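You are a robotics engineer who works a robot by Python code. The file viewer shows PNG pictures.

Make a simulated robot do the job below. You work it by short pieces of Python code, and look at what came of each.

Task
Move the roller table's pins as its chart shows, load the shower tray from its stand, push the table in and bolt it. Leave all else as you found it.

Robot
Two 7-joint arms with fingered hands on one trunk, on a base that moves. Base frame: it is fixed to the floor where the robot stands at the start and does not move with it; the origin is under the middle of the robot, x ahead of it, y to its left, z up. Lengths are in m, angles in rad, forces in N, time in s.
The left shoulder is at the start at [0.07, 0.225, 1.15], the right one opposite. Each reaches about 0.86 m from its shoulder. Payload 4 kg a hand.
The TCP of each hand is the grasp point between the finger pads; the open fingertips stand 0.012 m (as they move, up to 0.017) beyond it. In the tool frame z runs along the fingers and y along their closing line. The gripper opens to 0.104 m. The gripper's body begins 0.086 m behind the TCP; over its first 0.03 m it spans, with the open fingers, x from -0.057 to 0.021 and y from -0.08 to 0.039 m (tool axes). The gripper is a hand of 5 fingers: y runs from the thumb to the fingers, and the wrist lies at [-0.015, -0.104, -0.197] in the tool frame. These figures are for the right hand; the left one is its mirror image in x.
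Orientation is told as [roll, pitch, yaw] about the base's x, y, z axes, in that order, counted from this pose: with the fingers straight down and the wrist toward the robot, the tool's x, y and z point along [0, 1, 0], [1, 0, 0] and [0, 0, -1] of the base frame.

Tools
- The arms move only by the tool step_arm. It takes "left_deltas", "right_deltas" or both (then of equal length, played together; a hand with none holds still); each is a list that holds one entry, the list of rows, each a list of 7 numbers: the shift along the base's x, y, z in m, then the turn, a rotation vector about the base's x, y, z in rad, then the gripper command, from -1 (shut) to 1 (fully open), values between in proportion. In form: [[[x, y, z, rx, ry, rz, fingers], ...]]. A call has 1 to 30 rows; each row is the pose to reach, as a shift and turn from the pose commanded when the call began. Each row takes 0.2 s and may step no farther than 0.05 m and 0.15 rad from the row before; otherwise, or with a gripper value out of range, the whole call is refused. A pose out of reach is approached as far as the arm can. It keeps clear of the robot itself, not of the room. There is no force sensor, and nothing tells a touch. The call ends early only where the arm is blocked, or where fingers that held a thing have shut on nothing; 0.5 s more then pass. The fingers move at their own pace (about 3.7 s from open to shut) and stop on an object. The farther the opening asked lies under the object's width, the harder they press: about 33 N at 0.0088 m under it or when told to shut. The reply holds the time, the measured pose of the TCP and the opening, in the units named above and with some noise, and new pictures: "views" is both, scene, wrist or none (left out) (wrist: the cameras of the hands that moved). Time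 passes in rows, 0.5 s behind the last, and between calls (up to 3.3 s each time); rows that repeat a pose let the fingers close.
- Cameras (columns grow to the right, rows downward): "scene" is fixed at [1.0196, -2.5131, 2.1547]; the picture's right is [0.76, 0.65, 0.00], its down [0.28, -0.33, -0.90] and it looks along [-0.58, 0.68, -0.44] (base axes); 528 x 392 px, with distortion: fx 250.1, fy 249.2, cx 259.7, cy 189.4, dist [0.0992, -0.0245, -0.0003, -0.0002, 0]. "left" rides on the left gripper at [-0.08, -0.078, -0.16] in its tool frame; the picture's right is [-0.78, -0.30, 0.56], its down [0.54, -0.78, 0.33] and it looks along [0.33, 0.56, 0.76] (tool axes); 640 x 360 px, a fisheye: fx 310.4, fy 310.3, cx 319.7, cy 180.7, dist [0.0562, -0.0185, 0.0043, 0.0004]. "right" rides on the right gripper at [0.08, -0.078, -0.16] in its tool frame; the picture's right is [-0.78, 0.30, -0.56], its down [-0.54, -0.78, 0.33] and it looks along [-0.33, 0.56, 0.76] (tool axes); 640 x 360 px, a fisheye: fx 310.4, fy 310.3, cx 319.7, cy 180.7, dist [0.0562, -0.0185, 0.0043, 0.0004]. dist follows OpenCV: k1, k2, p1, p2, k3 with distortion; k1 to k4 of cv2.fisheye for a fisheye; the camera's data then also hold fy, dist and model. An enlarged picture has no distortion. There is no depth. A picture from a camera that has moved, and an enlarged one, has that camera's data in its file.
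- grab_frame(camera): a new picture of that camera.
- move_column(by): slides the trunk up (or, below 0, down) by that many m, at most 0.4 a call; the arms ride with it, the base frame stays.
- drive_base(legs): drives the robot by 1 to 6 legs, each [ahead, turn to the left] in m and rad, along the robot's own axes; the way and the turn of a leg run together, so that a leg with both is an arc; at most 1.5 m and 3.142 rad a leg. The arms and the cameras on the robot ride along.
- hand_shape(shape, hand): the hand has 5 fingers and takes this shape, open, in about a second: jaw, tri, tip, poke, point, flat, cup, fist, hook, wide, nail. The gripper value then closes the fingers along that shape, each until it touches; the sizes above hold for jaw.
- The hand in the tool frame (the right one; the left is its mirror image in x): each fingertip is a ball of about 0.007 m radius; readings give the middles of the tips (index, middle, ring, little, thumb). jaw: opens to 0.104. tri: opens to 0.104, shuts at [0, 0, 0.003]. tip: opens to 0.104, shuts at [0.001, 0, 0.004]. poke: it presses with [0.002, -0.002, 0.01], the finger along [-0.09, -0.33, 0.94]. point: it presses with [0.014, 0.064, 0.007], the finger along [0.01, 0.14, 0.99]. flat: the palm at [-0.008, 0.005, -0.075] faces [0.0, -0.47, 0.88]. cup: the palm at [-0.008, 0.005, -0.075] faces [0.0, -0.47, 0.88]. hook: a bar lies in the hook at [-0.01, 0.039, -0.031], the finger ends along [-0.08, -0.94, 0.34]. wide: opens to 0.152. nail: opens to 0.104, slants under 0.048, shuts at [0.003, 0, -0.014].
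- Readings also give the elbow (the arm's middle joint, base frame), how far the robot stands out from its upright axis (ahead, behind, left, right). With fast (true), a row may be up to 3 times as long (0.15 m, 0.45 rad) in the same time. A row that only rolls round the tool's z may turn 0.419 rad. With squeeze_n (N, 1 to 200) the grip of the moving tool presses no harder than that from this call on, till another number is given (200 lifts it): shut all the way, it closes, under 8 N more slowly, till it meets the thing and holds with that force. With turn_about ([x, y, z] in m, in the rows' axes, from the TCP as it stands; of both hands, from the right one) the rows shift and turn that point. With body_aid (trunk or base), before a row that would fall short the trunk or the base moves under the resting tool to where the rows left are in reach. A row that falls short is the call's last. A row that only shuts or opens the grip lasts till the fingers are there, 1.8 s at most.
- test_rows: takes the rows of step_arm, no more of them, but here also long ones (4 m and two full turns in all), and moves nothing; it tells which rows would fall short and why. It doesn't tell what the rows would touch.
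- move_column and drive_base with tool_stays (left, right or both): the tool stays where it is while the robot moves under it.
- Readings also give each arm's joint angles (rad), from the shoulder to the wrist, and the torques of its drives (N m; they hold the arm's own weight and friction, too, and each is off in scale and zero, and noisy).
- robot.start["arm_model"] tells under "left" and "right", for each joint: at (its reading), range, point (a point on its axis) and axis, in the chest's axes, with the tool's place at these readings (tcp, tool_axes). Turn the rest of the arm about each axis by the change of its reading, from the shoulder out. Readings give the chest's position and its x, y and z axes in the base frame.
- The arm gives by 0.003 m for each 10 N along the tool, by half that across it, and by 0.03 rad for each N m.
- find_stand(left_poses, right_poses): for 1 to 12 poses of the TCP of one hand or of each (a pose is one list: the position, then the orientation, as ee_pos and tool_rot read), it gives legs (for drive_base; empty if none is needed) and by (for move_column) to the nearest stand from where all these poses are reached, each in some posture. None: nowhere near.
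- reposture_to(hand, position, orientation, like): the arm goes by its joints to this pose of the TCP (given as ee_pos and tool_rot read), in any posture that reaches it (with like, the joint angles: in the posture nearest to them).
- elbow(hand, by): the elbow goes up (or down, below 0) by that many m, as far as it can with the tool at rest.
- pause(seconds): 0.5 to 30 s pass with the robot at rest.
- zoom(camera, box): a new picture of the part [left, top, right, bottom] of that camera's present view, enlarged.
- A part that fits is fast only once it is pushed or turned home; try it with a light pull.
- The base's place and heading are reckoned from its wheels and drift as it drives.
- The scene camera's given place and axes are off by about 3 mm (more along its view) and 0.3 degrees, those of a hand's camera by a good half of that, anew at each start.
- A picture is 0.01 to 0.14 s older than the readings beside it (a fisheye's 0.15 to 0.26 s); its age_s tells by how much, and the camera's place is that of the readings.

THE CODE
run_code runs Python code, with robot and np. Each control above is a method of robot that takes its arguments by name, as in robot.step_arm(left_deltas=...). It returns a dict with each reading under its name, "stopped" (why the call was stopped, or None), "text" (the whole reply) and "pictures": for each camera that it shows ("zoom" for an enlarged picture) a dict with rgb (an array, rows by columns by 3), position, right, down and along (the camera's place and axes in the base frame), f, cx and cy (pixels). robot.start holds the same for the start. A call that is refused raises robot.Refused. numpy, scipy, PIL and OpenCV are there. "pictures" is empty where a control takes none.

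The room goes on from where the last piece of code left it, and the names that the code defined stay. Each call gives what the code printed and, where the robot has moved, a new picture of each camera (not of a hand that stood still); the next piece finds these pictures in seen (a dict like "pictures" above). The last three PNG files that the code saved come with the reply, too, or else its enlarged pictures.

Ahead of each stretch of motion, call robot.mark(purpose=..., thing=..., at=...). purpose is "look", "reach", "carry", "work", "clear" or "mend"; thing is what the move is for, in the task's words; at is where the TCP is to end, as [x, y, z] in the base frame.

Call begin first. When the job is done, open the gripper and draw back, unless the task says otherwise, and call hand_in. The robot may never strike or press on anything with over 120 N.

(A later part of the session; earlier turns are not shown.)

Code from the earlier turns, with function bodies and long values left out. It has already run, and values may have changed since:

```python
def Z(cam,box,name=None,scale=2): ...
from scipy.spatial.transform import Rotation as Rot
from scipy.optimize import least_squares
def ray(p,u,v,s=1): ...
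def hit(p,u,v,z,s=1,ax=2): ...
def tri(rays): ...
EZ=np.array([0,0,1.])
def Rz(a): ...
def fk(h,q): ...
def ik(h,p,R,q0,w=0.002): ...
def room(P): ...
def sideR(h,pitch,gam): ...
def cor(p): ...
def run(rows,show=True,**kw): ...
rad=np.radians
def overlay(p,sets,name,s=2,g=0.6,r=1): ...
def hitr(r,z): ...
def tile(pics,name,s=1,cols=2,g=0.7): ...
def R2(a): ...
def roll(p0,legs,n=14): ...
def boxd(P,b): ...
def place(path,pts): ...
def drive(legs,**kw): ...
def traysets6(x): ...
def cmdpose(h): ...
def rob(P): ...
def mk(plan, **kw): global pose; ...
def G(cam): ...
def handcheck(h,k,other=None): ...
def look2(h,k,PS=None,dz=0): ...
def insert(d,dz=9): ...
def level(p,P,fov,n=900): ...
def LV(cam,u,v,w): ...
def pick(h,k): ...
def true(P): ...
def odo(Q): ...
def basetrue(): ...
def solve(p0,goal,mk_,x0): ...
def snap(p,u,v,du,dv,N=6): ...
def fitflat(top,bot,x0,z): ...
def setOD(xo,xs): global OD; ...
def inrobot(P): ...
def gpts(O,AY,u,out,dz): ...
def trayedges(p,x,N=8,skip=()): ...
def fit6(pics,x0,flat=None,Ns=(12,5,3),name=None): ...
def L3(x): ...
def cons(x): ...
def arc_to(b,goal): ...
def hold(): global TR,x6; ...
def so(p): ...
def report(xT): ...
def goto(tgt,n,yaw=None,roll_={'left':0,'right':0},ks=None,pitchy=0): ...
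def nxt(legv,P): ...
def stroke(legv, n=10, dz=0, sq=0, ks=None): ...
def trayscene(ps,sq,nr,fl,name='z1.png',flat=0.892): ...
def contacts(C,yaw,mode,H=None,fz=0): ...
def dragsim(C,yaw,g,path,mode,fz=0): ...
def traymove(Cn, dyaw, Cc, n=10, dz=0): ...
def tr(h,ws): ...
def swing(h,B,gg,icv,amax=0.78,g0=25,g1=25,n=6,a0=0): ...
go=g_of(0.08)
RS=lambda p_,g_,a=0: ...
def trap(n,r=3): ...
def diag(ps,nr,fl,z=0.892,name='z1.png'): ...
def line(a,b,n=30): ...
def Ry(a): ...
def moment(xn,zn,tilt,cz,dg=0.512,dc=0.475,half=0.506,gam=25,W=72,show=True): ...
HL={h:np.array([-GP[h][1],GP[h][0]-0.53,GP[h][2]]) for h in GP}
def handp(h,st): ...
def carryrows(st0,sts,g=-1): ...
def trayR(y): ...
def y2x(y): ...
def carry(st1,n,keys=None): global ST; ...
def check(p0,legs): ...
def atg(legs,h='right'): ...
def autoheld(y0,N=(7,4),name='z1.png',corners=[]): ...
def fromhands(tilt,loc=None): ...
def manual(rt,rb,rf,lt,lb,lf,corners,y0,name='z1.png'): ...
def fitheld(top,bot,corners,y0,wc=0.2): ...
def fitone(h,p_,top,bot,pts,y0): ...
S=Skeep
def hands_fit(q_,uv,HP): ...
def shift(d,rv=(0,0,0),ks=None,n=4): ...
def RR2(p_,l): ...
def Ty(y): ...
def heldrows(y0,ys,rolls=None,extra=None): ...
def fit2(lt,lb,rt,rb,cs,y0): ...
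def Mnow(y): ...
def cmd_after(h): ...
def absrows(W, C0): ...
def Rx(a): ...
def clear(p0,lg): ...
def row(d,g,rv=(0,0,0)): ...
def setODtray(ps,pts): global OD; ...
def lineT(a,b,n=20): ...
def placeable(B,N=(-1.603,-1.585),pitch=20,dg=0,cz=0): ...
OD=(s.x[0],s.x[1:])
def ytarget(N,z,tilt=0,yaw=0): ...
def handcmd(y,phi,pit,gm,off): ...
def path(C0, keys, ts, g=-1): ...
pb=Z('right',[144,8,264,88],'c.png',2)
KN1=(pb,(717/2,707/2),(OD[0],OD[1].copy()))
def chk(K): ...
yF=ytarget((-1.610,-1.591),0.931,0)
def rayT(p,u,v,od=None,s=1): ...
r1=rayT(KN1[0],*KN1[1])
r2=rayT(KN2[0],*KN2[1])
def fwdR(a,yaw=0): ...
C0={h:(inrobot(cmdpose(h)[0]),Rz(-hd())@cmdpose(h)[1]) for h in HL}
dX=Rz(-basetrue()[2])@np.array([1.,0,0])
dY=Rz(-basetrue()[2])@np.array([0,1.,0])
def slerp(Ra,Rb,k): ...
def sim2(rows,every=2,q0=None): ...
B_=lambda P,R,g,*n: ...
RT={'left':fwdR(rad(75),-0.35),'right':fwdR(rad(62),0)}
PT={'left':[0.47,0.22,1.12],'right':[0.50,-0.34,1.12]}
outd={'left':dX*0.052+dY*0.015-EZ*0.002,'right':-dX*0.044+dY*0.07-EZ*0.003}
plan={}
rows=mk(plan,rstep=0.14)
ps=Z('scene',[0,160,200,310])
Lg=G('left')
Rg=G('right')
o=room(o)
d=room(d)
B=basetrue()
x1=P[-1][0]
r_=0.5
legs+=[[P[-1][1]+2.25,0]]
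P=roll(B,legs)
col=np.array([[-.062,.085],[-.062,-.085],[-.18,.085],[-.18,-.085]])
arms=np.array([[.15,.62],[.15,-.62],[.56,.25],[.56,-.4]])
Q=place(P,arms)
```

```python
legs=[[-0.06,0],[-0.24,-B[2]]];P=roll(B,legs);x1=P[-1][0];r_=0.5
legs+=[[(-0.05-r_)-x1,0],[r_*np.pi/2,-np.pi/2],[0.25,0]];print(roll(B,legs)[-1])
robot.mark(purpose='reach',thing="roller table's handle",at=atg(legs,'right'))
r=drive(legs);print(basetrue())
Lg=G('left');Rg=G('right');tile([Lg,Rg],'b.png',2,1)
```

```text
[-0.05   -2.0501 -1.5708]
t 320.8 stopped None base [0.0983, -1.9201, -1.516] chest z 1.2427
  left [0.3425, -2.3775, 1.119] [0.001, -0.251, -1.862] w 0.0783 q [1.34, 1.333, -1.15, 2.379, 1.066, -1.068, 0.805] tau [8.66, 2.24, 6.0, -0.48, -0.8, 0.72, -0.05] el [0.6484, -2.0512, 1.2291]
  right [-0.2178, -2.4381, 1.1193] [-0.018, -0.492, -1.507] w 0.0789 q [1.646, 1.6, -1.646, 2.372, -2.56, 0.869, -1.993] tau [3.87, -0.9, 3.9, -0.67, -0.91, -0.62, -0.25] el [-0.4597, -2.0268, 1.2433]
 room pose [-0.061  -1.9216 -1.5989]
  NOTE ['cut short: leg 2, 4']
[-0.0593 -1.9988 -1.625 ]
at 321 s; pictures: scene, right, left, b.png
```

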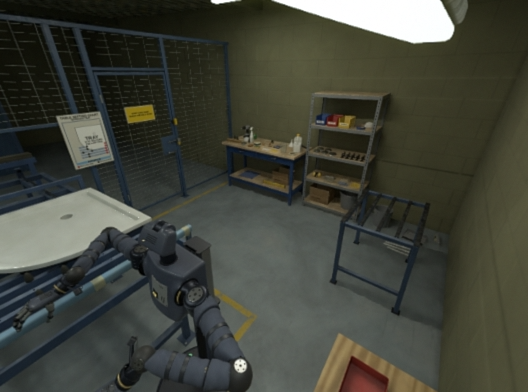

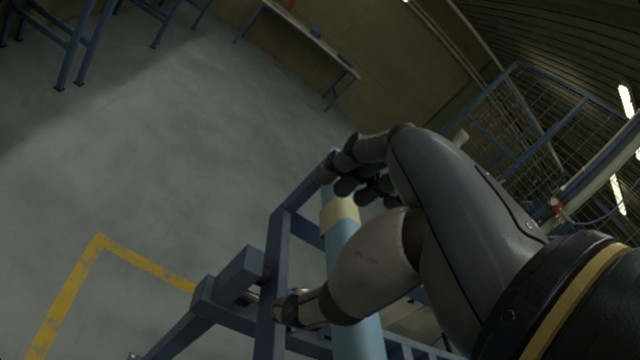

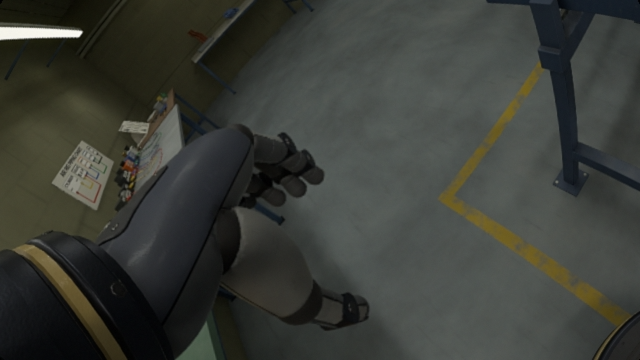

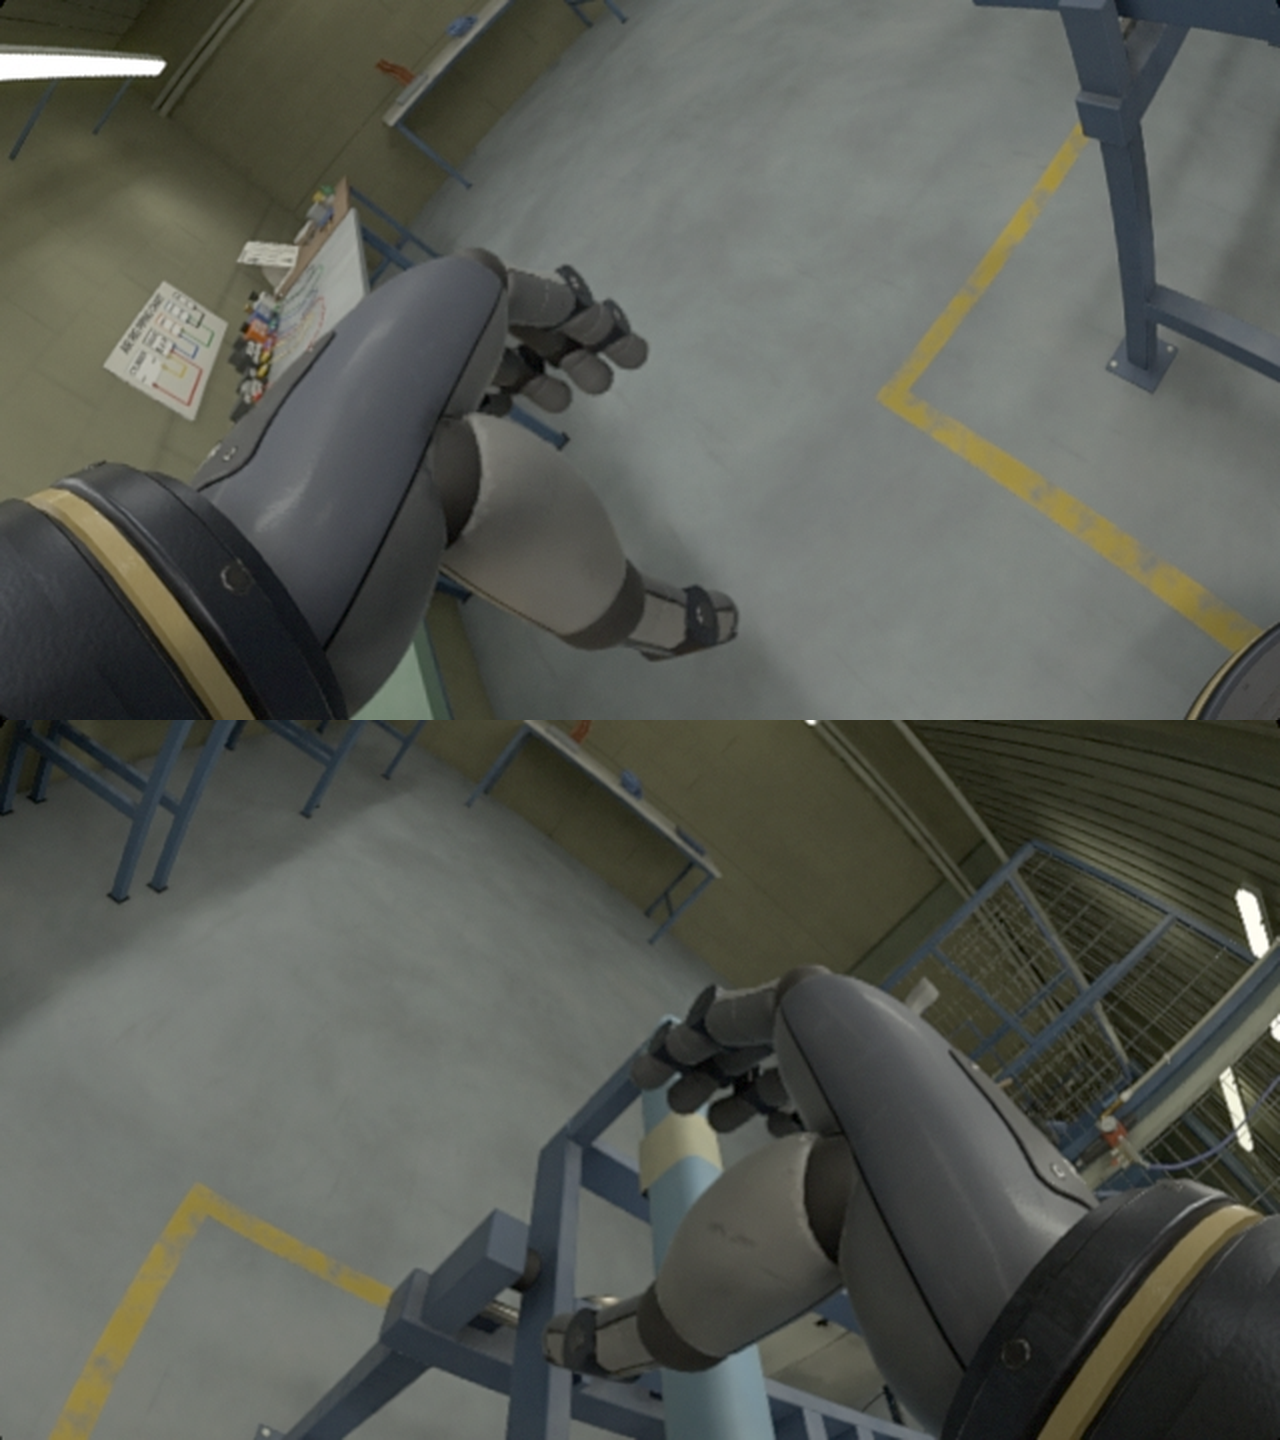

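```python
print([l for l in r['text'].split('\n') if not l.startswith(('left','right'))])
a=[hitr(rayT(Lg,u,v,s=2),0) for u,v in[(877,397),(1072,130),(1235,651)]];print(a,np.degrees(np.arctan2(*(a[1]-a[0])[[1,0]])),np.degrees(np.arctan2(*(a[2]-a[0])[[1,0]])))
a=[hitr(rayT(Rg,u,v-720,s=2),0) for u,v in[(198,1182),(392,1289),(49,1438)]];print(a,np.degrees(np.arctan2(*(a[1]-a[0])[[1,0]])),np.degrees(np.arctan2(*(a[2]-a[0])[[1,0]])))
print('foot',[hitr(rayT(Lg,u,v,s=2),0.005) for u,v in[(1106,368),(1152,391),(1177,347)]])
sg=G('scene');print('line corner scene',room(hit(cor(sg),256,317,0)),room(hit(cor(sg),197,391,0)))
z1=Z('right',[230,270,350,360]);z2=Z('left',[520,0,640,90]);z3=Z('right',[380,270,500,360]);z4=Z('scene',[0,160,200,310])
tile([z1,z2,z3,z4],'a.png',1,2,0.55)
```

```text
['time: 320.8', 'trunk travel left (down, up): [-0.738, 0.202]', 'robot x, y, heading: [0.0983, -1.9201, -1.516]', 'stands out: [0.558, 0.27, 0.612, 0.623]', 'chest position: [0.0954, -1.9181, 1.2427]', 'chest axes: [[0.0537, -0.9986, 0.0004], [0.9986, 0.0537, 0.0], [0.0, 0.0004, 1.0]]', 'cut short: leg 2, 4']
[array([-0.1717, -3.208 ,  0.    ]), array([-1.1415, -3.2115,  0.    ]), array([-0.164 , -2.2526,  0.    ])] -179.7925964106367 89.53738233992225
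[array([-0.1605, -3.2081,  0.    ]), array([-0.6649, -3.2026,  0.    ]), array([-0.1527, -2.574 ,  0.    ])] 179.3752281960659 89.29280559128203
foot [array([-0.4965, -2.777 ,  0.005 ]), array([-0.4978, -2.6631,  0.005 ]), array([-0.6148, -2.6641,  0.005 ])]
line corner scene [-0.164  -1.2788  0.    ] [-0.1733 -1.9868  0.    ]
at 321 s; pictures: a.png
```

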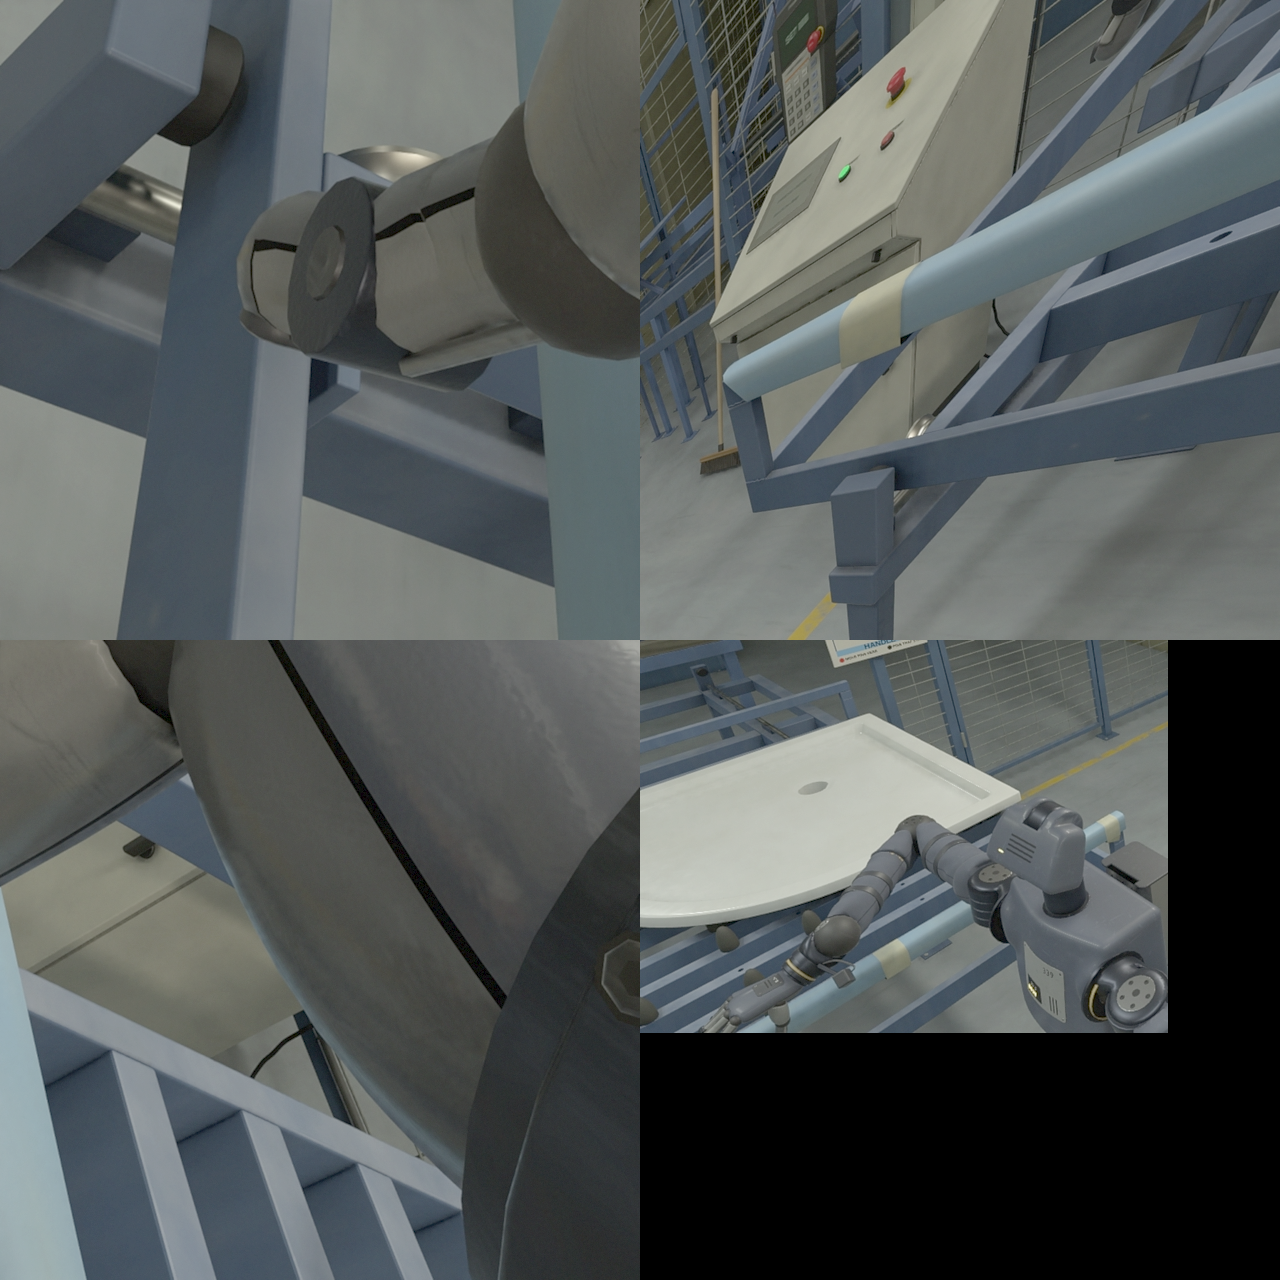

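```python
def fixOD(dth,p_meas,p_true):
    global OD
    # turn the estimate by dth about p_meas, then carry p_meas onto p_true
    OD=(OD[0]+dth,R2(dth)@(OD[1]-np.array(p_meas))+np.array(p_true));print('OD',OD,'base',basetrue(),np.degrees(basetrue()[2]))
ODk=KN1[2]
print('desk plinth',[hitr(rayT(pb,u,v,ODk,2),0).round(3) for u,v in[(303,157),(283,0)]])
fixOD(rad(0.4),(-0.556,-2.72),(-0.55,-2.742))
z5=Z('right',[290,130,400,240]);z6=Z('right',[300,270,420,360]);z7=Z('left',[500,0,600,60]);tile([z5,z6,z7],'a.png',1,2,0.6)
def cyl(rs,y_axis=True):
    f=lambda x:[abs((x[0]-o[0])*d[2]-(x[1]-o[2])*d[0])/np.hypot(d[0],d[2])-x[2] for o,d in rs]
    s=least_squares(f,[-0.59,1.01,0.025]);return s.x,s.fun.round(4)
rs=[rayT(Rg,u,v-720,s=2) for u,v in[(666,1430),(774,1430),(653,1220),(643,1105)]]+[rayT(z2,u-640,v) for u,v in[(1270,90),(1270,175),(1000,222),(1000,298)]]
print(cyl(rs))
for o,d in rs: print(o[[0,2]].round(3),np.degrees(np.arctan2(d[2],d[0])).round(1))
o,d=rayT(z2,730-640,388);print('end',o+d*(-0.59-o[0])/d[0])
```

```text
desk plinth [array([-1.912, -3.377,  0.   ]), array([-1.982, -3.373,  0.   ])]
OD (np.float64(-0.019076773446053057), array([ 0.0393, -0.0972])) base [-0.0583 -2.0173 -1.618 ] -92.70342034701888
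(array([-0.5853,  1.0014,  0.027 ]), array([ 0.0013,  0.0029, -0.0002,  0.001 , -0.0042, -0.004 ,  0.0013,  0.002 ]))
[-0.337  1.22 ] -133.6
[-0.337  1.22 ] -143.7
[-0.337  1.22 ] -133.9
[-0.337  1.22 ] -133.7
[0.109 1.256] -161.6
[0.109 1.256] -158.1
[0.109 1.256] -162.0
[0.109 1.256] -157.6
end [-0.59   -2.9507  0.9995]
at 321 s; pictures: a.png
```

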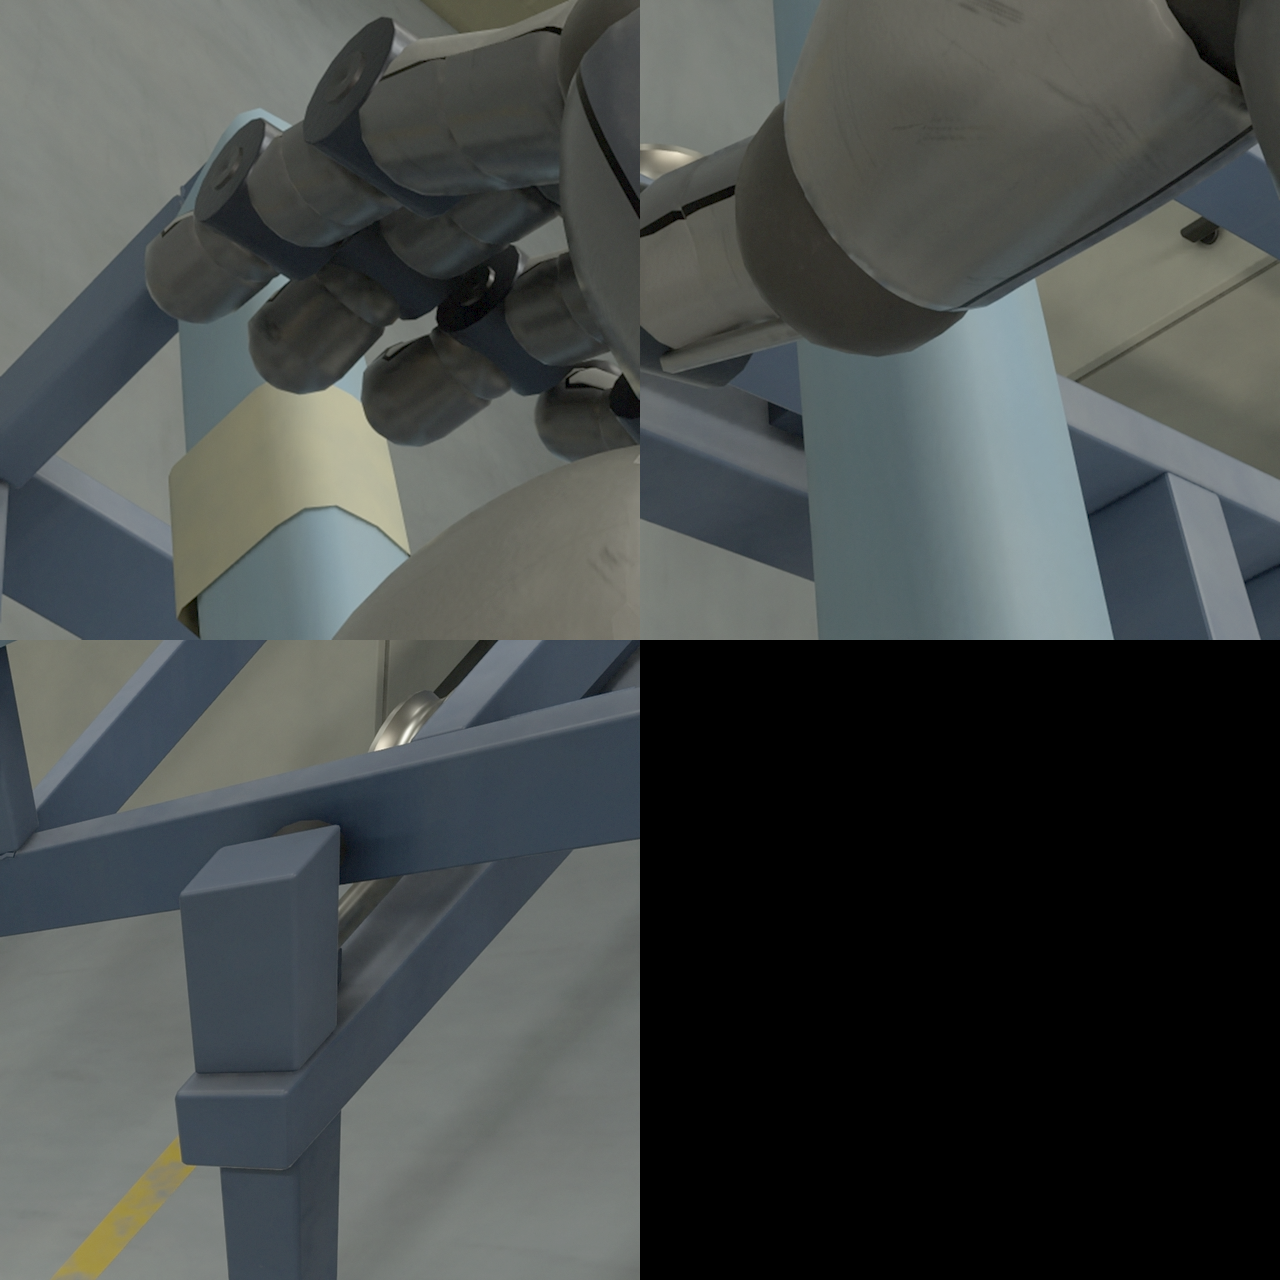

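```python
B=basetrue()
legs=solve(B,[-0.05,-3.14,-np.pi+0.015],lambda x:[[x[0],x[1]],[0.14,x[2]]],[1,0.1,-1.6]);print(legs,roll(B,legs)[:,0].max())
robot.mark(purpose='reach',thing="roller table's handle",at=atg(legs,'right'))
r=drive(legs);print(basetrue(),np.degrees(basetrue()[2]))
Lg=G('left');Rg=G('right');tile([Lg,Rg],'b.png',2,1)
```

```text
[[np.float64(1.0332094093995683), np.float64(0.25878359313150195)], [0.14, np.float64(-1.7673963338055114)]] 0.027958226221944882
t 330.6 stopped None base [0.1968, -3.0594, -3.099] chest z 1.2432
  left [-0.2664, -3.3032, 1.1185] [0.002, -0.252, 2.839] w 0.0783 q [1.339, 1.333, -1.148, 2.379, 1.065, -1.068, 0.805] tau [8.29, 3.07, 6.09, -0.63, -0.77, 0.81, -0.07] el [0.0544, -3.6084, 1.2308]
  right [-0.3194, -2.7413, 1.1174] [-0.021, -0.492, -3.09] w 0.0789 q [1.644, 1.6, -1.644, 2.37, -2.56, 0.867, -1.995] tau [3.42, -1.47, 4.07, -0.12, -0.91, -0.53, -0.26] el [0.0932, -2.5089, 1.2426]
 room pose [-0.0572 -3.0652 -3.1819]
[-0.0763 -3.1607 -3.201 ] -183.40263931622823
at 331 s; pictures: scene, right, left, b.png
```

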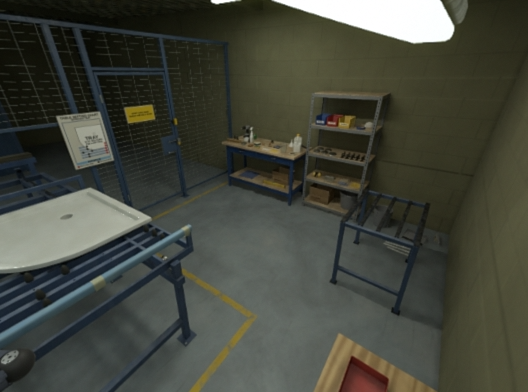

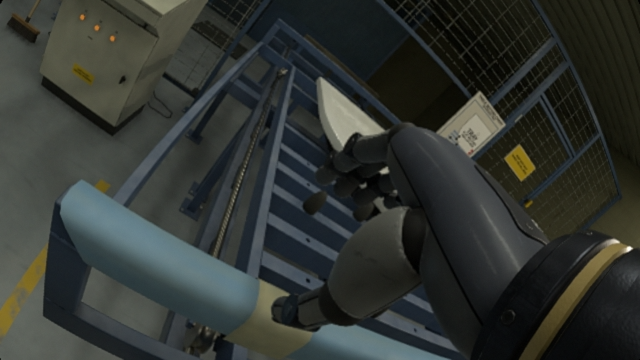

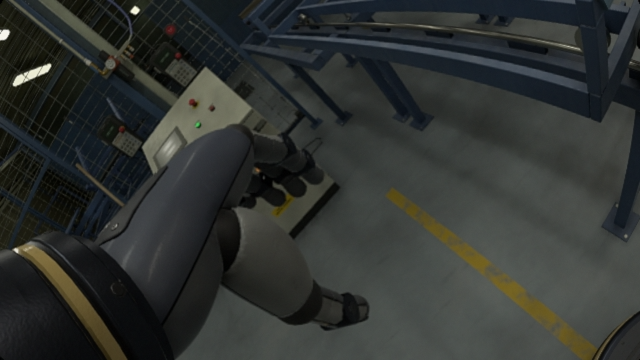

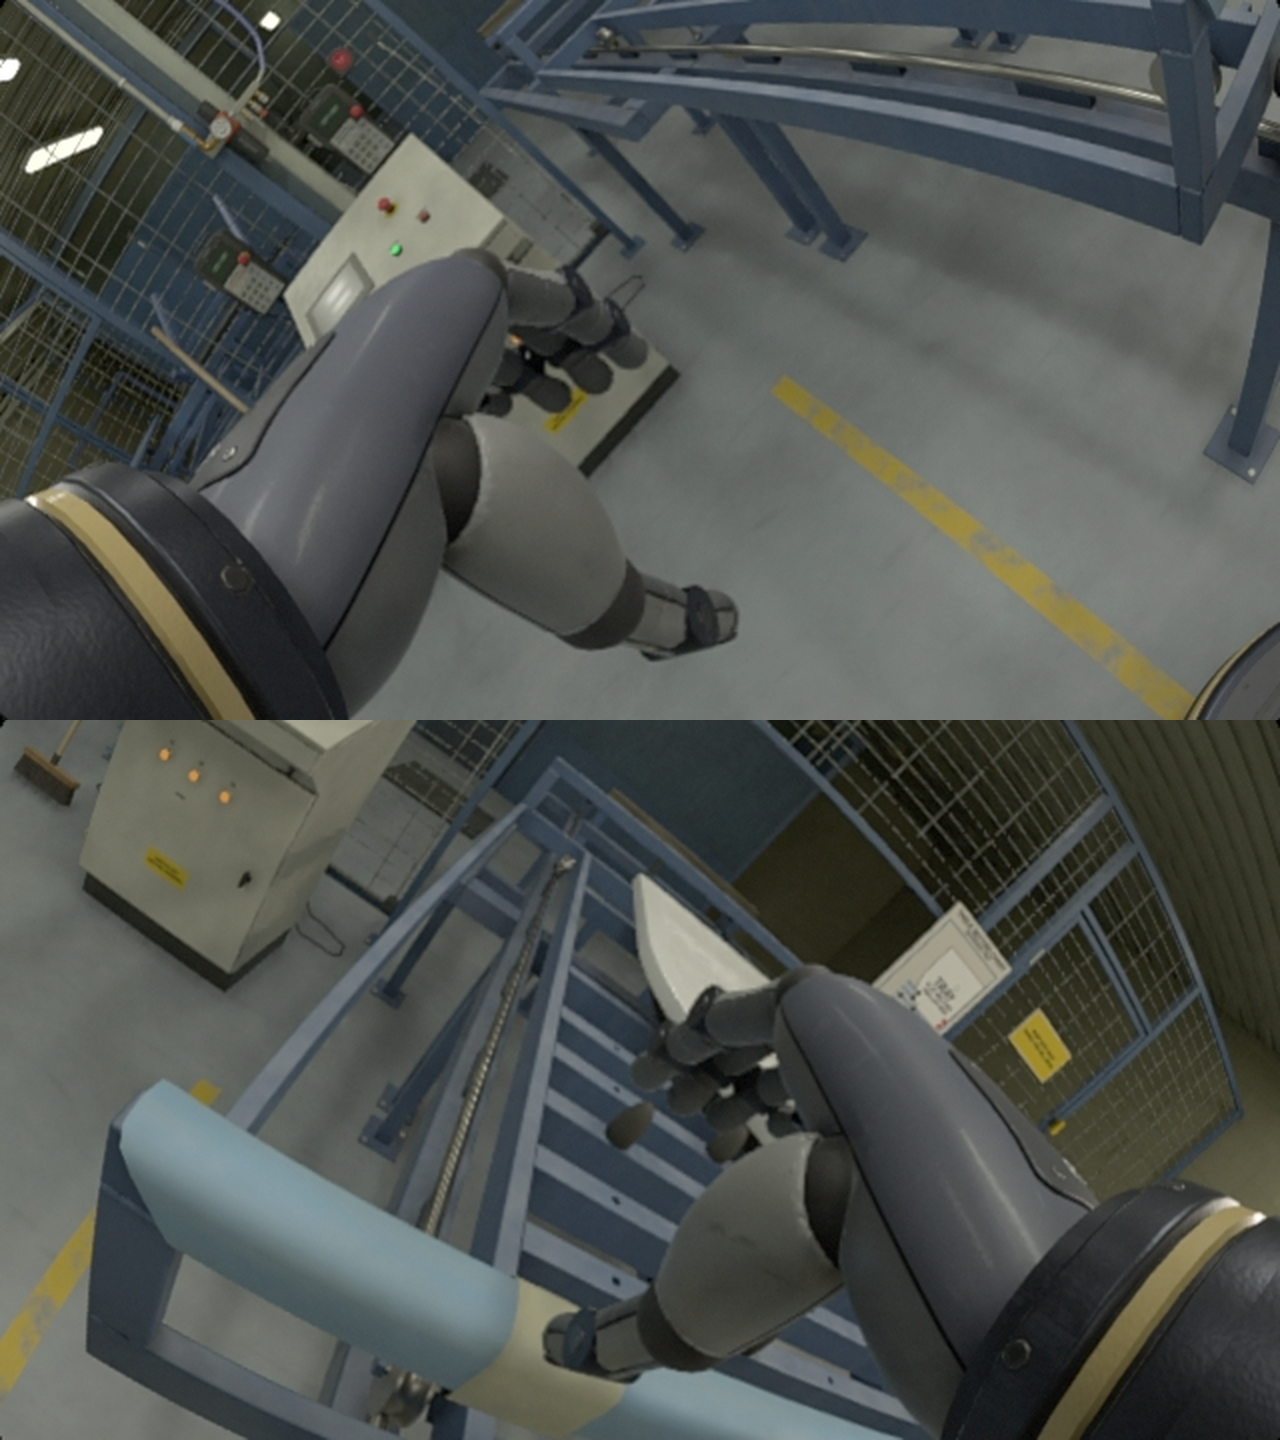

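```python
a=[hitr(rayT(Lg,u,v,s=2),0) for u,v in[(771,393),(1163,717),(784,375),(1193,693)]];print(a,np.degrees(np.arctan2(*(a[1]-a[0])[[1,0]])),np.degrees(np.arctan2(*(a[3]-a[2])[[1,0]])))
print('foot',[hitr(rayT(Lg,u,v,s=2),0.005).round(3) for u,v in[(1204,452),(1255,483),(1230,401)]])
print('foot2',[hitr(rayT(Lg,u,v,s=2),0.005).round(3) for u,v in[(819,250),(845,261),(868,232)]])
print('desk',hitr(rayT(Lg,680,374,s=2),0),hitr(rayT(Rg,226,991-720,s=2),0))
a=[hitr(rayT(Rg,u,v-720,s=2),0.841) for u,v in[(518,1270),(590,855)]];print(a,np.degrees(np.arctan2(*(a[0]-a[1])[[1,0]])))
z1=Z('left',[300,0,420,120]);z2=Z('right',[210,50,330,170]);z3=Z('right',[150,280,270,360]);z4=Z('right',[420,80,520,170])
tile([z1,z2,z3,z4],'a.png',1,2,0.5)
```

```text
[array([-1.5602, -3.1923,  0.    ]), array([-0.3667, -3.2206,  0.    ]), array([-1.5667, -3.1315,  0.    ]), array([-0.3498, -3.1581,  0.    ])] -1.3592358837964844 -1.252632866511269
foot [array([-0.582, -2.784,  0.005]), array([-0.463, -2.786,  0.005]), array([-0.585, -2.663,  0.005])]
foot2 [array([-1.778, -2.752,  0.005]), array([-1.663, -2.753,  0.005]), array([-1.665, -2.636,  0.005])]
desk [-1.901  -3.3128  0.    ] [-1.9082 -3.3183  0.    ]
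[array([-0.7596, -2.6758,  0.841 ]), array([-2.3392, -2.636 ,  0.841 ])] -1.4424965769136247
at 331 s; pictures: a.png
```

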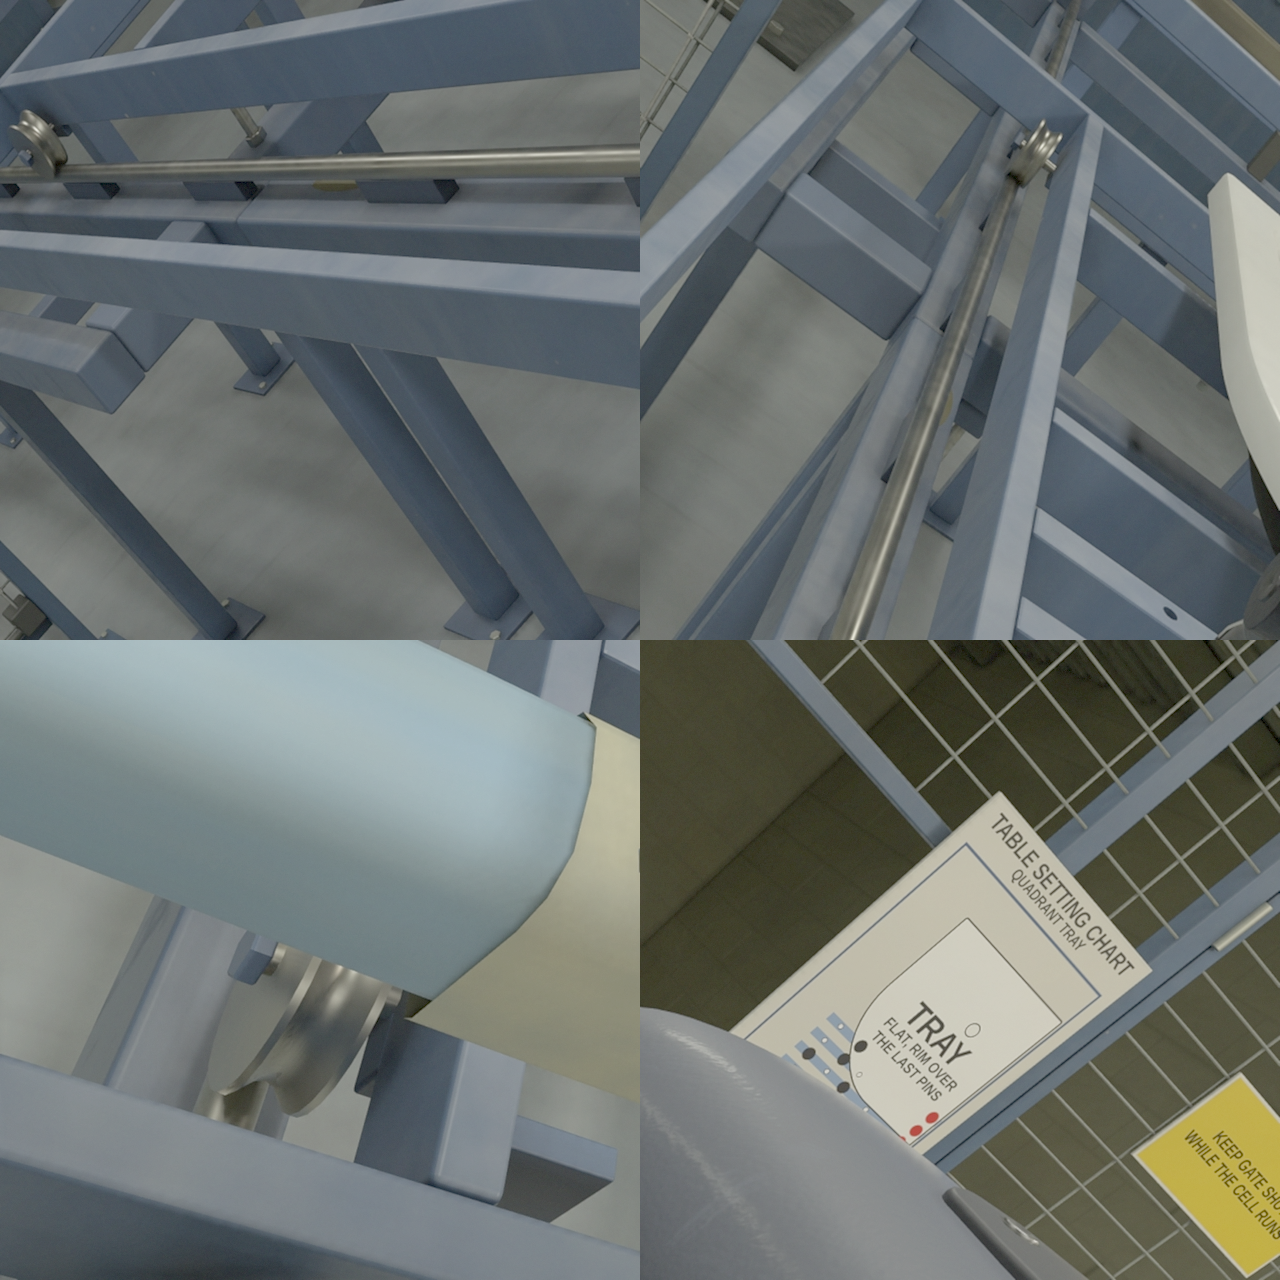

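```python
fixOD(rad(1.35),(-0.524,-2.7245),(-0.55,-2.742))
def hor(rs):
    A=np.array([[d[1],-d[0]]/np.hypot(d[0],d[1]) for o,d in rs]);b=np.array([a_@o[:2] for a_,(o,d) in zip(A,rs)]);x=np.linalg.lstsq(A,b,rcond=None)[0]
    return x,(A@x-b).round(4),[round(float(o[2]+d[2]*((x-o[:2])@d[:2])/(d[:2]@d[:2])),3) for o,d in rs]
r3=rayT(z1,255,137);r4=rayT(z2,315,437)
print(hor([r1,r2,r3,r4]))
for z in(0.78,0.79,0.80): print('plate',[hitr(rayT(z3,u,v-640),z).round(3) for u,v in[(617,1150),(612,1182),(515,1115),(510,1150)]])
print('front beam far top edge',[hitr(rayT(z3,u,v-640),0.841).round(3) for u,v in[(0,1053),(630,1248)]])
print('long beam top',[hitr(rayT(z3,u,v-640),0.841).round(3) for u,v in[(430,1183),(497,1203)]])
print('side beam end',[hitr(rayT(z1,u,v),0.67).round(3) for u,v in[(78,368),(112,330)]])
rs2=[rayT(Rg,u,v-720,s=2) for u,v in[(250,1133),(510,1274),(180,1248),(440,1386)]]
for o,d in rs2: print(o[[0,2]].round(3),np.degrees(np.arctan2(d[2],d[0])).round(1))
print(cyl(rs+rs2))
print('end',[ (lambda o,d:(o+d*(-2.955-o[1])/d[1]).round(3))(*rayT(Rg,u,v-720,s=2)) for u,v in[(165,1080),(132,1098),(121,1135),(165,1240)]])
z5=Z('left',[325,5,365,45]);z6=Z('right',[250,105,300,155]);z7=Z('left',[560,0,640,80]);z8=Z('right',[210,310,290,360]);tile([z5,z6,z7,z8],'a.png',1,2,0.5)
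```

```text
OD (np.float64(0.004485171455870393), array([-0.0487, -0.1021])) base [-0.0922 -3.1676 -3.1774] -182.05263931622824
(array([-1.9307, -2.6623]), array([ 0.0013, -0.0013,  0.0002, -0.0002]), [0.469, 0.459, 0.699, 0.575])
plate [array([-0.66 , -2.626,  0.78 ]), array([-0.65 , -2.627,  0.78 ]), array([-0.66 , -2.669,  0.78 ]), array([-0.649, -2.669,  0.78 ])]
plate [array([-0.655, -2.632,  0.79 ]), array([-0.645, -2.633,  0.79 ]), array([-0.655, -2.675,  0.79 ]), array([-0.645, -2.674,  0.79 ])]
plate [array([-0.65 , -2.638,  0.8  ]), array([-0.64 , -2.639,  0.8  ]), array([-0.65, -2.68,  0.8 ]), array([-0.64 , -2.679,  0.8  ])]
front beam far top edge [array([-0.607, -2.842,  0.841]), array([-0.605, -2.655,  0.841])]
long beam top [array([-0.606, -2.723,  0.841]), array([-0.606, -2.702,  0.841])]
side beam end [array([-1.952, -2.971,  0.67 ]), array([-1.95 , -2.915,  0.67 ])]
[-0.44   1.221] -131.4
[-0.44   1.221] -131.7
[-0.44   1.221] -119.8
[-0.44   1.221] -119.2
(array([-0.5986,  0.9951,  0.0288]), array([ 0.0048, -0.0017,  0.0032,  0.0044, -0.0042, -0.0068,  0.0014, -0.0006,  0.0016,  0.0031, -0.004 , -0.0011]))
end [array([-0.592, -2.955,  1.047]), array([-0.568, -2.955,  1.059]), array([-0.566, -2.955,  1.042]), array([-0.662, -2.955,  0.833])]
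at 331 s; pictures: a.png
```

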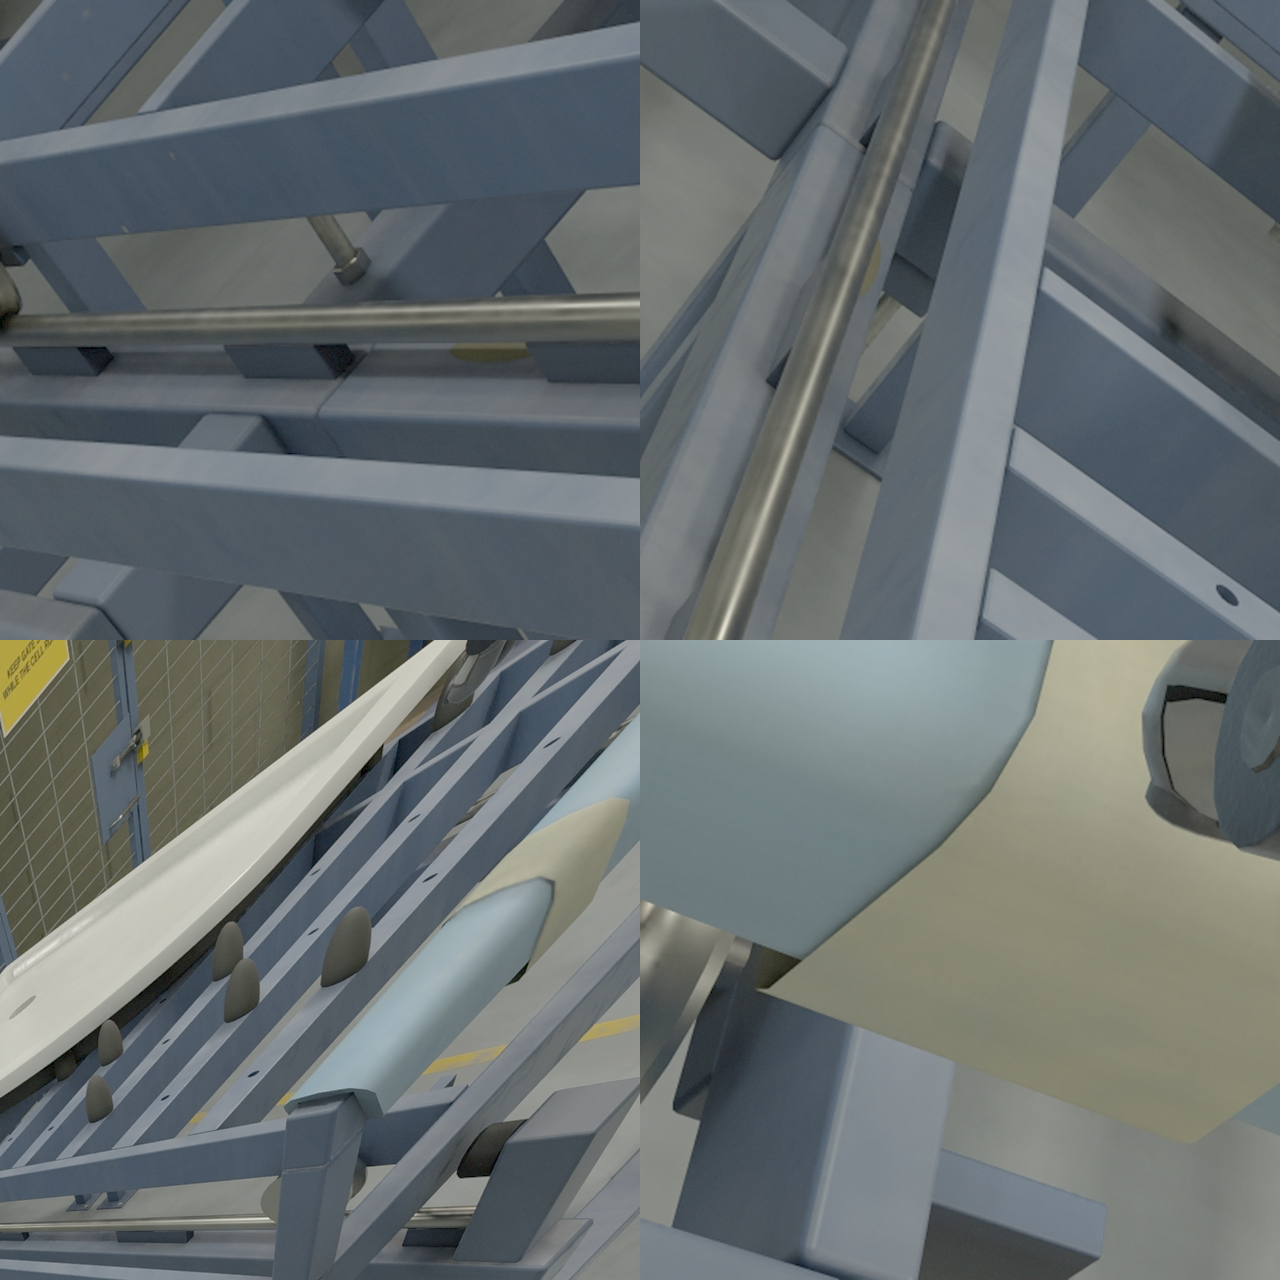

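```python
KNOB=np.array([-1.931,-2.662,0.465])
BOX={'rail':(-3.7,-0.49,-2.785,-2.705,0.60,0.675),'rod':(-3.7,-0.5,-2.756,-2.728,0.67,0.73),'legA':(-1.772,-1.718,-2.769,-2.715,0,0.62),'legB':(-1.945,-1.885,-2.769,-2.715,0,0.62),
 'cross':(-1.98,-1.88,-2.71,-1.8,0.60,0.70),'sidex':(-2.03,-1.94,-2.98,-2.78,0.58,0.68),'table':(-3.7,-1.875,-2.965,-1.55,0.775,0.845),'handle':(-1.92,-1.87,-2.965,-1.55,0.84,1.04),
 'pins':(-3.5,-2.10,-2.62,-1.58,0.84,0.935),'desk':(-2.4,-1.78,-4.1,-3.32,0,1.08)}
def bd3(P,b):
    d=np.maximum(np.array(b[0::2])-P,P-np.array(b[1::2]));return np.linalg.norm(np.maximum(d,0),axis=-1)+np.minimum(d.max(-1),0)
def armballs(h,q):
    P,R,pts,_=fk(h,q);s=np.array([1 if h=='right' else -1,1,1]);T=lambda v:P+R@(np.array(v)*s)
    segs=[(pts[1],pts[3],.056,8),(pts[3],pts[5],.048,8),(pts[5],pts[6],.045,2),(T([-.015,-.104,-.197]),T([-.015,-.02,-.10]),.042,4),(T([.08,-.078,-.16]),T([.08,-.085,-.17]),.028,1)]
    return np.vstack([np.c_[np.linspace(a,b,n),np.full(n,r_)] for a,b,r_,n in segs])
def clear(h,q,Bp,cz):
    Bl=armballs(h,q);P=Bl[:,:3]@Rz(Bp[2]).T+[Bp[0],Bp[1],cz];ds={k:(bd3(P,b)-Bl[:,3]).min() for k,b in BOX.items()};k=min(ds,key=ds.get);return round(float(ds[k]),3),k
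def shakeR(h,yaw,down):
    z=np.array([np.cos(yaw)*np.cos(down),np.sin(yaw)*np.cos(down),-np.sin(down)]);y=np.array([np.sin(yaw),-np.cos(yaw),0])*(1 if h=='right' else -1);return np.stack([np.cross(y,z),y,z],1)
def palmR(yaw,down):
    f=np.array([np.cos(yaw)*np.cos(down),np.sin(yaw)*np.cos(down),-np.sin(down)]);n=np.array([np.cos(yaw)*np.sin(down),np.sin(yaw)*np.sin(down),np.cos(down)])
    y=.882*f-.471*n;z=.471*f+.882*n;y/=np.linalg.norm(y);z/=np.linalg.norm(z);return np.stack([np.cross(y,z),y,z],1)
def follow(h,Bp,cz,p,R,n=10):
    q=np.array(S[h+'_joint angles']);p0,R0_,_,_=fk(h,q);pt=Rz(-Bp[2])@(p-[Bp[0],Bp[1],cz]);Rt=Rz(-Bp[2])@R
    for k in np.linspace(0,1,n+1)[1:]: q,e=ik(h,p0+(pt-p0)*k,slerp(R0_,Rt,k),q)
    return q,e
for Bp in[(-1.31,-3.145,-np.pi),(-1.45,-3.12,rad(-200)),(-1.47,-3.07,rad(-225)),(-1.42,-2.95,rad(-260))]:
  for cz in(0.88,0.95,1.02):
    for nm,h,p,R in[('shake','right',KNOB,shakeR('right',rad(-150),rad(25))),('shake45','right',KNOB,shakeR('right',rad(-145),rad(45))),('palm','right',KNOB-EZ*.02-palmR(rad(-170),rad(15))@[-.01,.05,-.05],palmR(rad(-170),rad(15))),('shakeL','left',KNOB,shakeR('left',rad(-175),rad(25)))]:
        if h=='left' and Bp[2]>rad(-220): continue
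        q,e=follow(h,Bp,cz,p,R,6);print(np.round(Bp,2),cz,nm,q.round(2),round(e,3),clear(h,q,Bp,cz))
```

```text
[-1.31 -3.14 -3.14] 0.88 shake [ 0.1   0.67 -0.11  1.21 -2.67  0.1  -1.61] 0.0 (-0.07, 'rail')
[-1.31 -3.14 -3.14] 0.88 shake45 [ 0.24  0.88 -0.38  1.3  -2.68  0.43 -1.54] 0.0 (-0.053, 'rod')
[-1.31 -3.14 -3.14] 0.88 palm [ 0.74  0.75 -1.82  0.58 -1.66 -1.19  0.31] 0.0 (-0.066, 'rod')
[-1.31 -3.14 -3.14] 0.95 shake [ 0.23  0.63 -0.31  0.88 -2.65 -0.14 -1.58] 0.0 (-0.058, 'rod')
[-1.31 -3.14 -3.14] 0.95 shake45 [ 0.26  0.71 -0.33  1.05 -2.61  0.28 -1.8 ] 0.0 (-0.042, 'rod')
[-1.31 -3.14 -3.14] 0.95 palm [ 0.61  0.5  -1.86  0.13 -1.62 -1.22  0.5 ] 0.028 (-0.083, 'rail')
[-1.31 -3.14 -3.14] 1.02 shake [ 0.55  0.45 -0.55  0.14 -2.84 -0.56 -1.34] 0.005 (-0.059, 'rail')
[-1.31 -3.14 -3.14] 1.02 shake45 [ 0.37  0.52 -0.2   0.65 -1.7   0.15 -2.98] 0.001 (-0.052, 'rod')
[-1.31 -3.14 -3.14] 1.02 palm [ 0.56  0.47 -1.84  0.13 -1.6  -1.17  0.46] 0.072 (-0.068, 'rail')
[-1.45 -3.12 -3.49] 0.88 shake [ 0.08  0.56 -0.3   1.49 -2.75  0.19 -1.67] 0.0 (-0.087, 'rail')
[-1.45 -3.12 -3.49] 0.88 shake45 [ 0.26  0.74 -0.56  1.59 -2.82  0.55 -1.57] 0.0 (-0.048, 'rod')
[-1.45 -3.12 -3.49] 0.88 palm [ 0.88  0.71 -2.    1.02 -1.7  -1.18  0.03] 0.0 (-0.019, 'rod')
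[-1.45 -3.12 -3.49] 0.95 shake [ 0.14  0.51 -0.42  1.21 -2.68 -0.03 -1.74] 0.0 (-0.069, 'rod')
[-1.45 -3.12 -3.49] 0.95 shake45 [ 0.19  0.53 -0.39  1.37 -2.74  0.41 -1.91] 0.0 (-0.062, 'rod')
[-1.45 -3.12 -3.49] 0.95 palm [ 0.67  0.43 -1.88  0.44 -1.84 -1.28  0.28] 0.0 (-0.045, 'rod')
[-1.45 -3.12 -3.49] 1.02 shake [ 0.28  0.44 -0.61  0.81 -2.71 -0.3  -1.65] 0.0 (-0.053, 'rod')
[-1.45 -3.12 -3.49] 1.02 shake45 [ 0.24  0.44 -0.44  1.06 -2.6   0.2  -2.11] 0.0 (-0.055, 'rod')
[-1.45 -3.12 -3.49] 1.02 palm [ 0.56  0.27 -1.72  0.13 -1.99 -1.27  0.41] 0.04 (-0.058, 'rod')
[-1.47 -3.07 -3.93] 0.88 shake [ 0.4   0.22 -0.75  1.28 -2.71  0.23 -1.85] 0.0 (-0.085, 'rail')
[-1.47 -3.07 -3.93] 0.88 shake45 [ 0.52  0.23 -0.81  1.37 -2.8   0.63 -1.9 ] 0.0 (-0.071, 'rail')
[-1.47 -3.07 -3.93] 0.88 palm [ 0.47  0.05 -0.6   0.74 -0.48  0.83 -2.42] 0.0 (-0.082, 'rail')
[-1.47 -3.07 -3.93] 0.88 shakeL [ 0.6  -0.38 -0.53  0.85 -1.06 -1.98  2.98] 0.119 (-0.066, 'rail')
[-1.47 -3.07 -3.93] 0.95 shake [ 0.47  0.18 -0.9   0.97 -2.62 -0.03 -1.86] 0.0 (-0.067, 'rail')
[-1.47 -3.07 -3.93] 0.95 shake45 [ 0.36 -0.03 -0.43  1.12 -2.71  0.52 -2.49] 0.0 (-0.08, 'rail')
[-1.47 -3.07 -3.93] 0.95 palm [ 0.64 -0.11 -0.54  0.13 -0.44  1.13 -2.62] 0.018 (-0.066, 'rod')
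[-1.47 -3.07 -3.93] 0.95 shakeL [ 0.52 -0.38 -0.44  0.83 -1.1  -1.84  2.98] 0.151 (-0.067, 'rail')
[-1.47 -3.07 -3.93] 1.02 shake [ 0.59 -0.01 -1.08  0.39 -2.77 -0.4  -1.57] 0.0 (-0.049, 'rail')
[-1.47 -3.07 -3.93] 1.02 shake45 [ 0.42 -0.11 -0.32  0.75 -2.36  0.31 -2.98] 0.0 (-0.058, 'rail')
[-1.47 -3.07 -3.93] 1.02 palm [ 0.58 -0.1  -0.55  0.13 -0.42  1.09 -2.66] 0.063 (-0.058, 'rod')
[-1.47 -3.07 -3.93] 1.02 shakeL [ 0.46 -0.38 -0.33  0.79 -1.13 -1.69  2.98] 0.184 (-0.072, 'rail')
[-1.42 -2.95 -4.54] 0.88 shake [ 0.59 -0.38 -1.42  0.85 -2.84  0.13 -1.59] 0.047 (-0.069, 'rod')
[-1.42 -2.95 -4.54] 0.88 shake45 [ 0.74 -0.38 -1.57  0.97 -2.84  0.45 -1.56] 0.056 (-0.046, 'rod')
[-1.42 -2.95 -4.54] 0.88 palm [ 0.61 -0.38 -1.57  0.68  0.13  0.55 -2.63] 0.076 (-0.068, 'rod')
[-1.42 -2.95 -4.54] 0.88 shakeL [ 1.17  0.65 -2.11  1.36  1.27 -1.98 -1.89] 0.0 (-0.045, 'table')
[-1.42 -2.95 -4.54] 0.95 shake [ 0.57 -0.38 -1.58  0.72 -1.34 -0.1  -2.98] 0.07 (-0.051, 'rod')
[-1.42 -2.95 -4.54] 0.95 shake45 [ 0.63 -0.38 -1.54  0.83 -2.84  0.32 -1.69] 0.075 (-0.036, 'rod')
[-1.42 -2.95 -4.54] 0.95 palm [ 0.54 -0.38 -1.57  0.58  0.09  0.6  -2.65] 0.107 (-0.055, 'rod')
[-1.42 -2.95 -4.54] 0.95 shakeL [ 0.97  0.54 -2.02  1.07  1.16 -1.9  -1.98] 0.0 (-0.027, 'table')
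[-1.42 -2.95 -4.54] 1.02 shake [ 0.5  -0.38 -1.57  0.62 -1.94 -0.13 -2.46] 0.103 (-0.043, 'rail')
[-1.42 -2.95 -4.54] 1.02 shake45 [ 0.54 -0.38 -1.5   0.71 -2.84  0.2  -1.81] 0.101 (-0.025, 'rail')
[-1.42 -2.95 -4.54] 1.02 palm [ 0.49 -0.38 -1.57  0.49  0.07  0.63 -2.68] 0.142 (-0.046, 'rail')
[-1.42 -2.95 -4.54] 1.02 shakeL [ 0.81  0.31 -2.04  0.59  1.16 -1.73 -2.14] 0.0 (-0.002, 'rod')
at 331 s; pictures: none, as the robot has not moved
```

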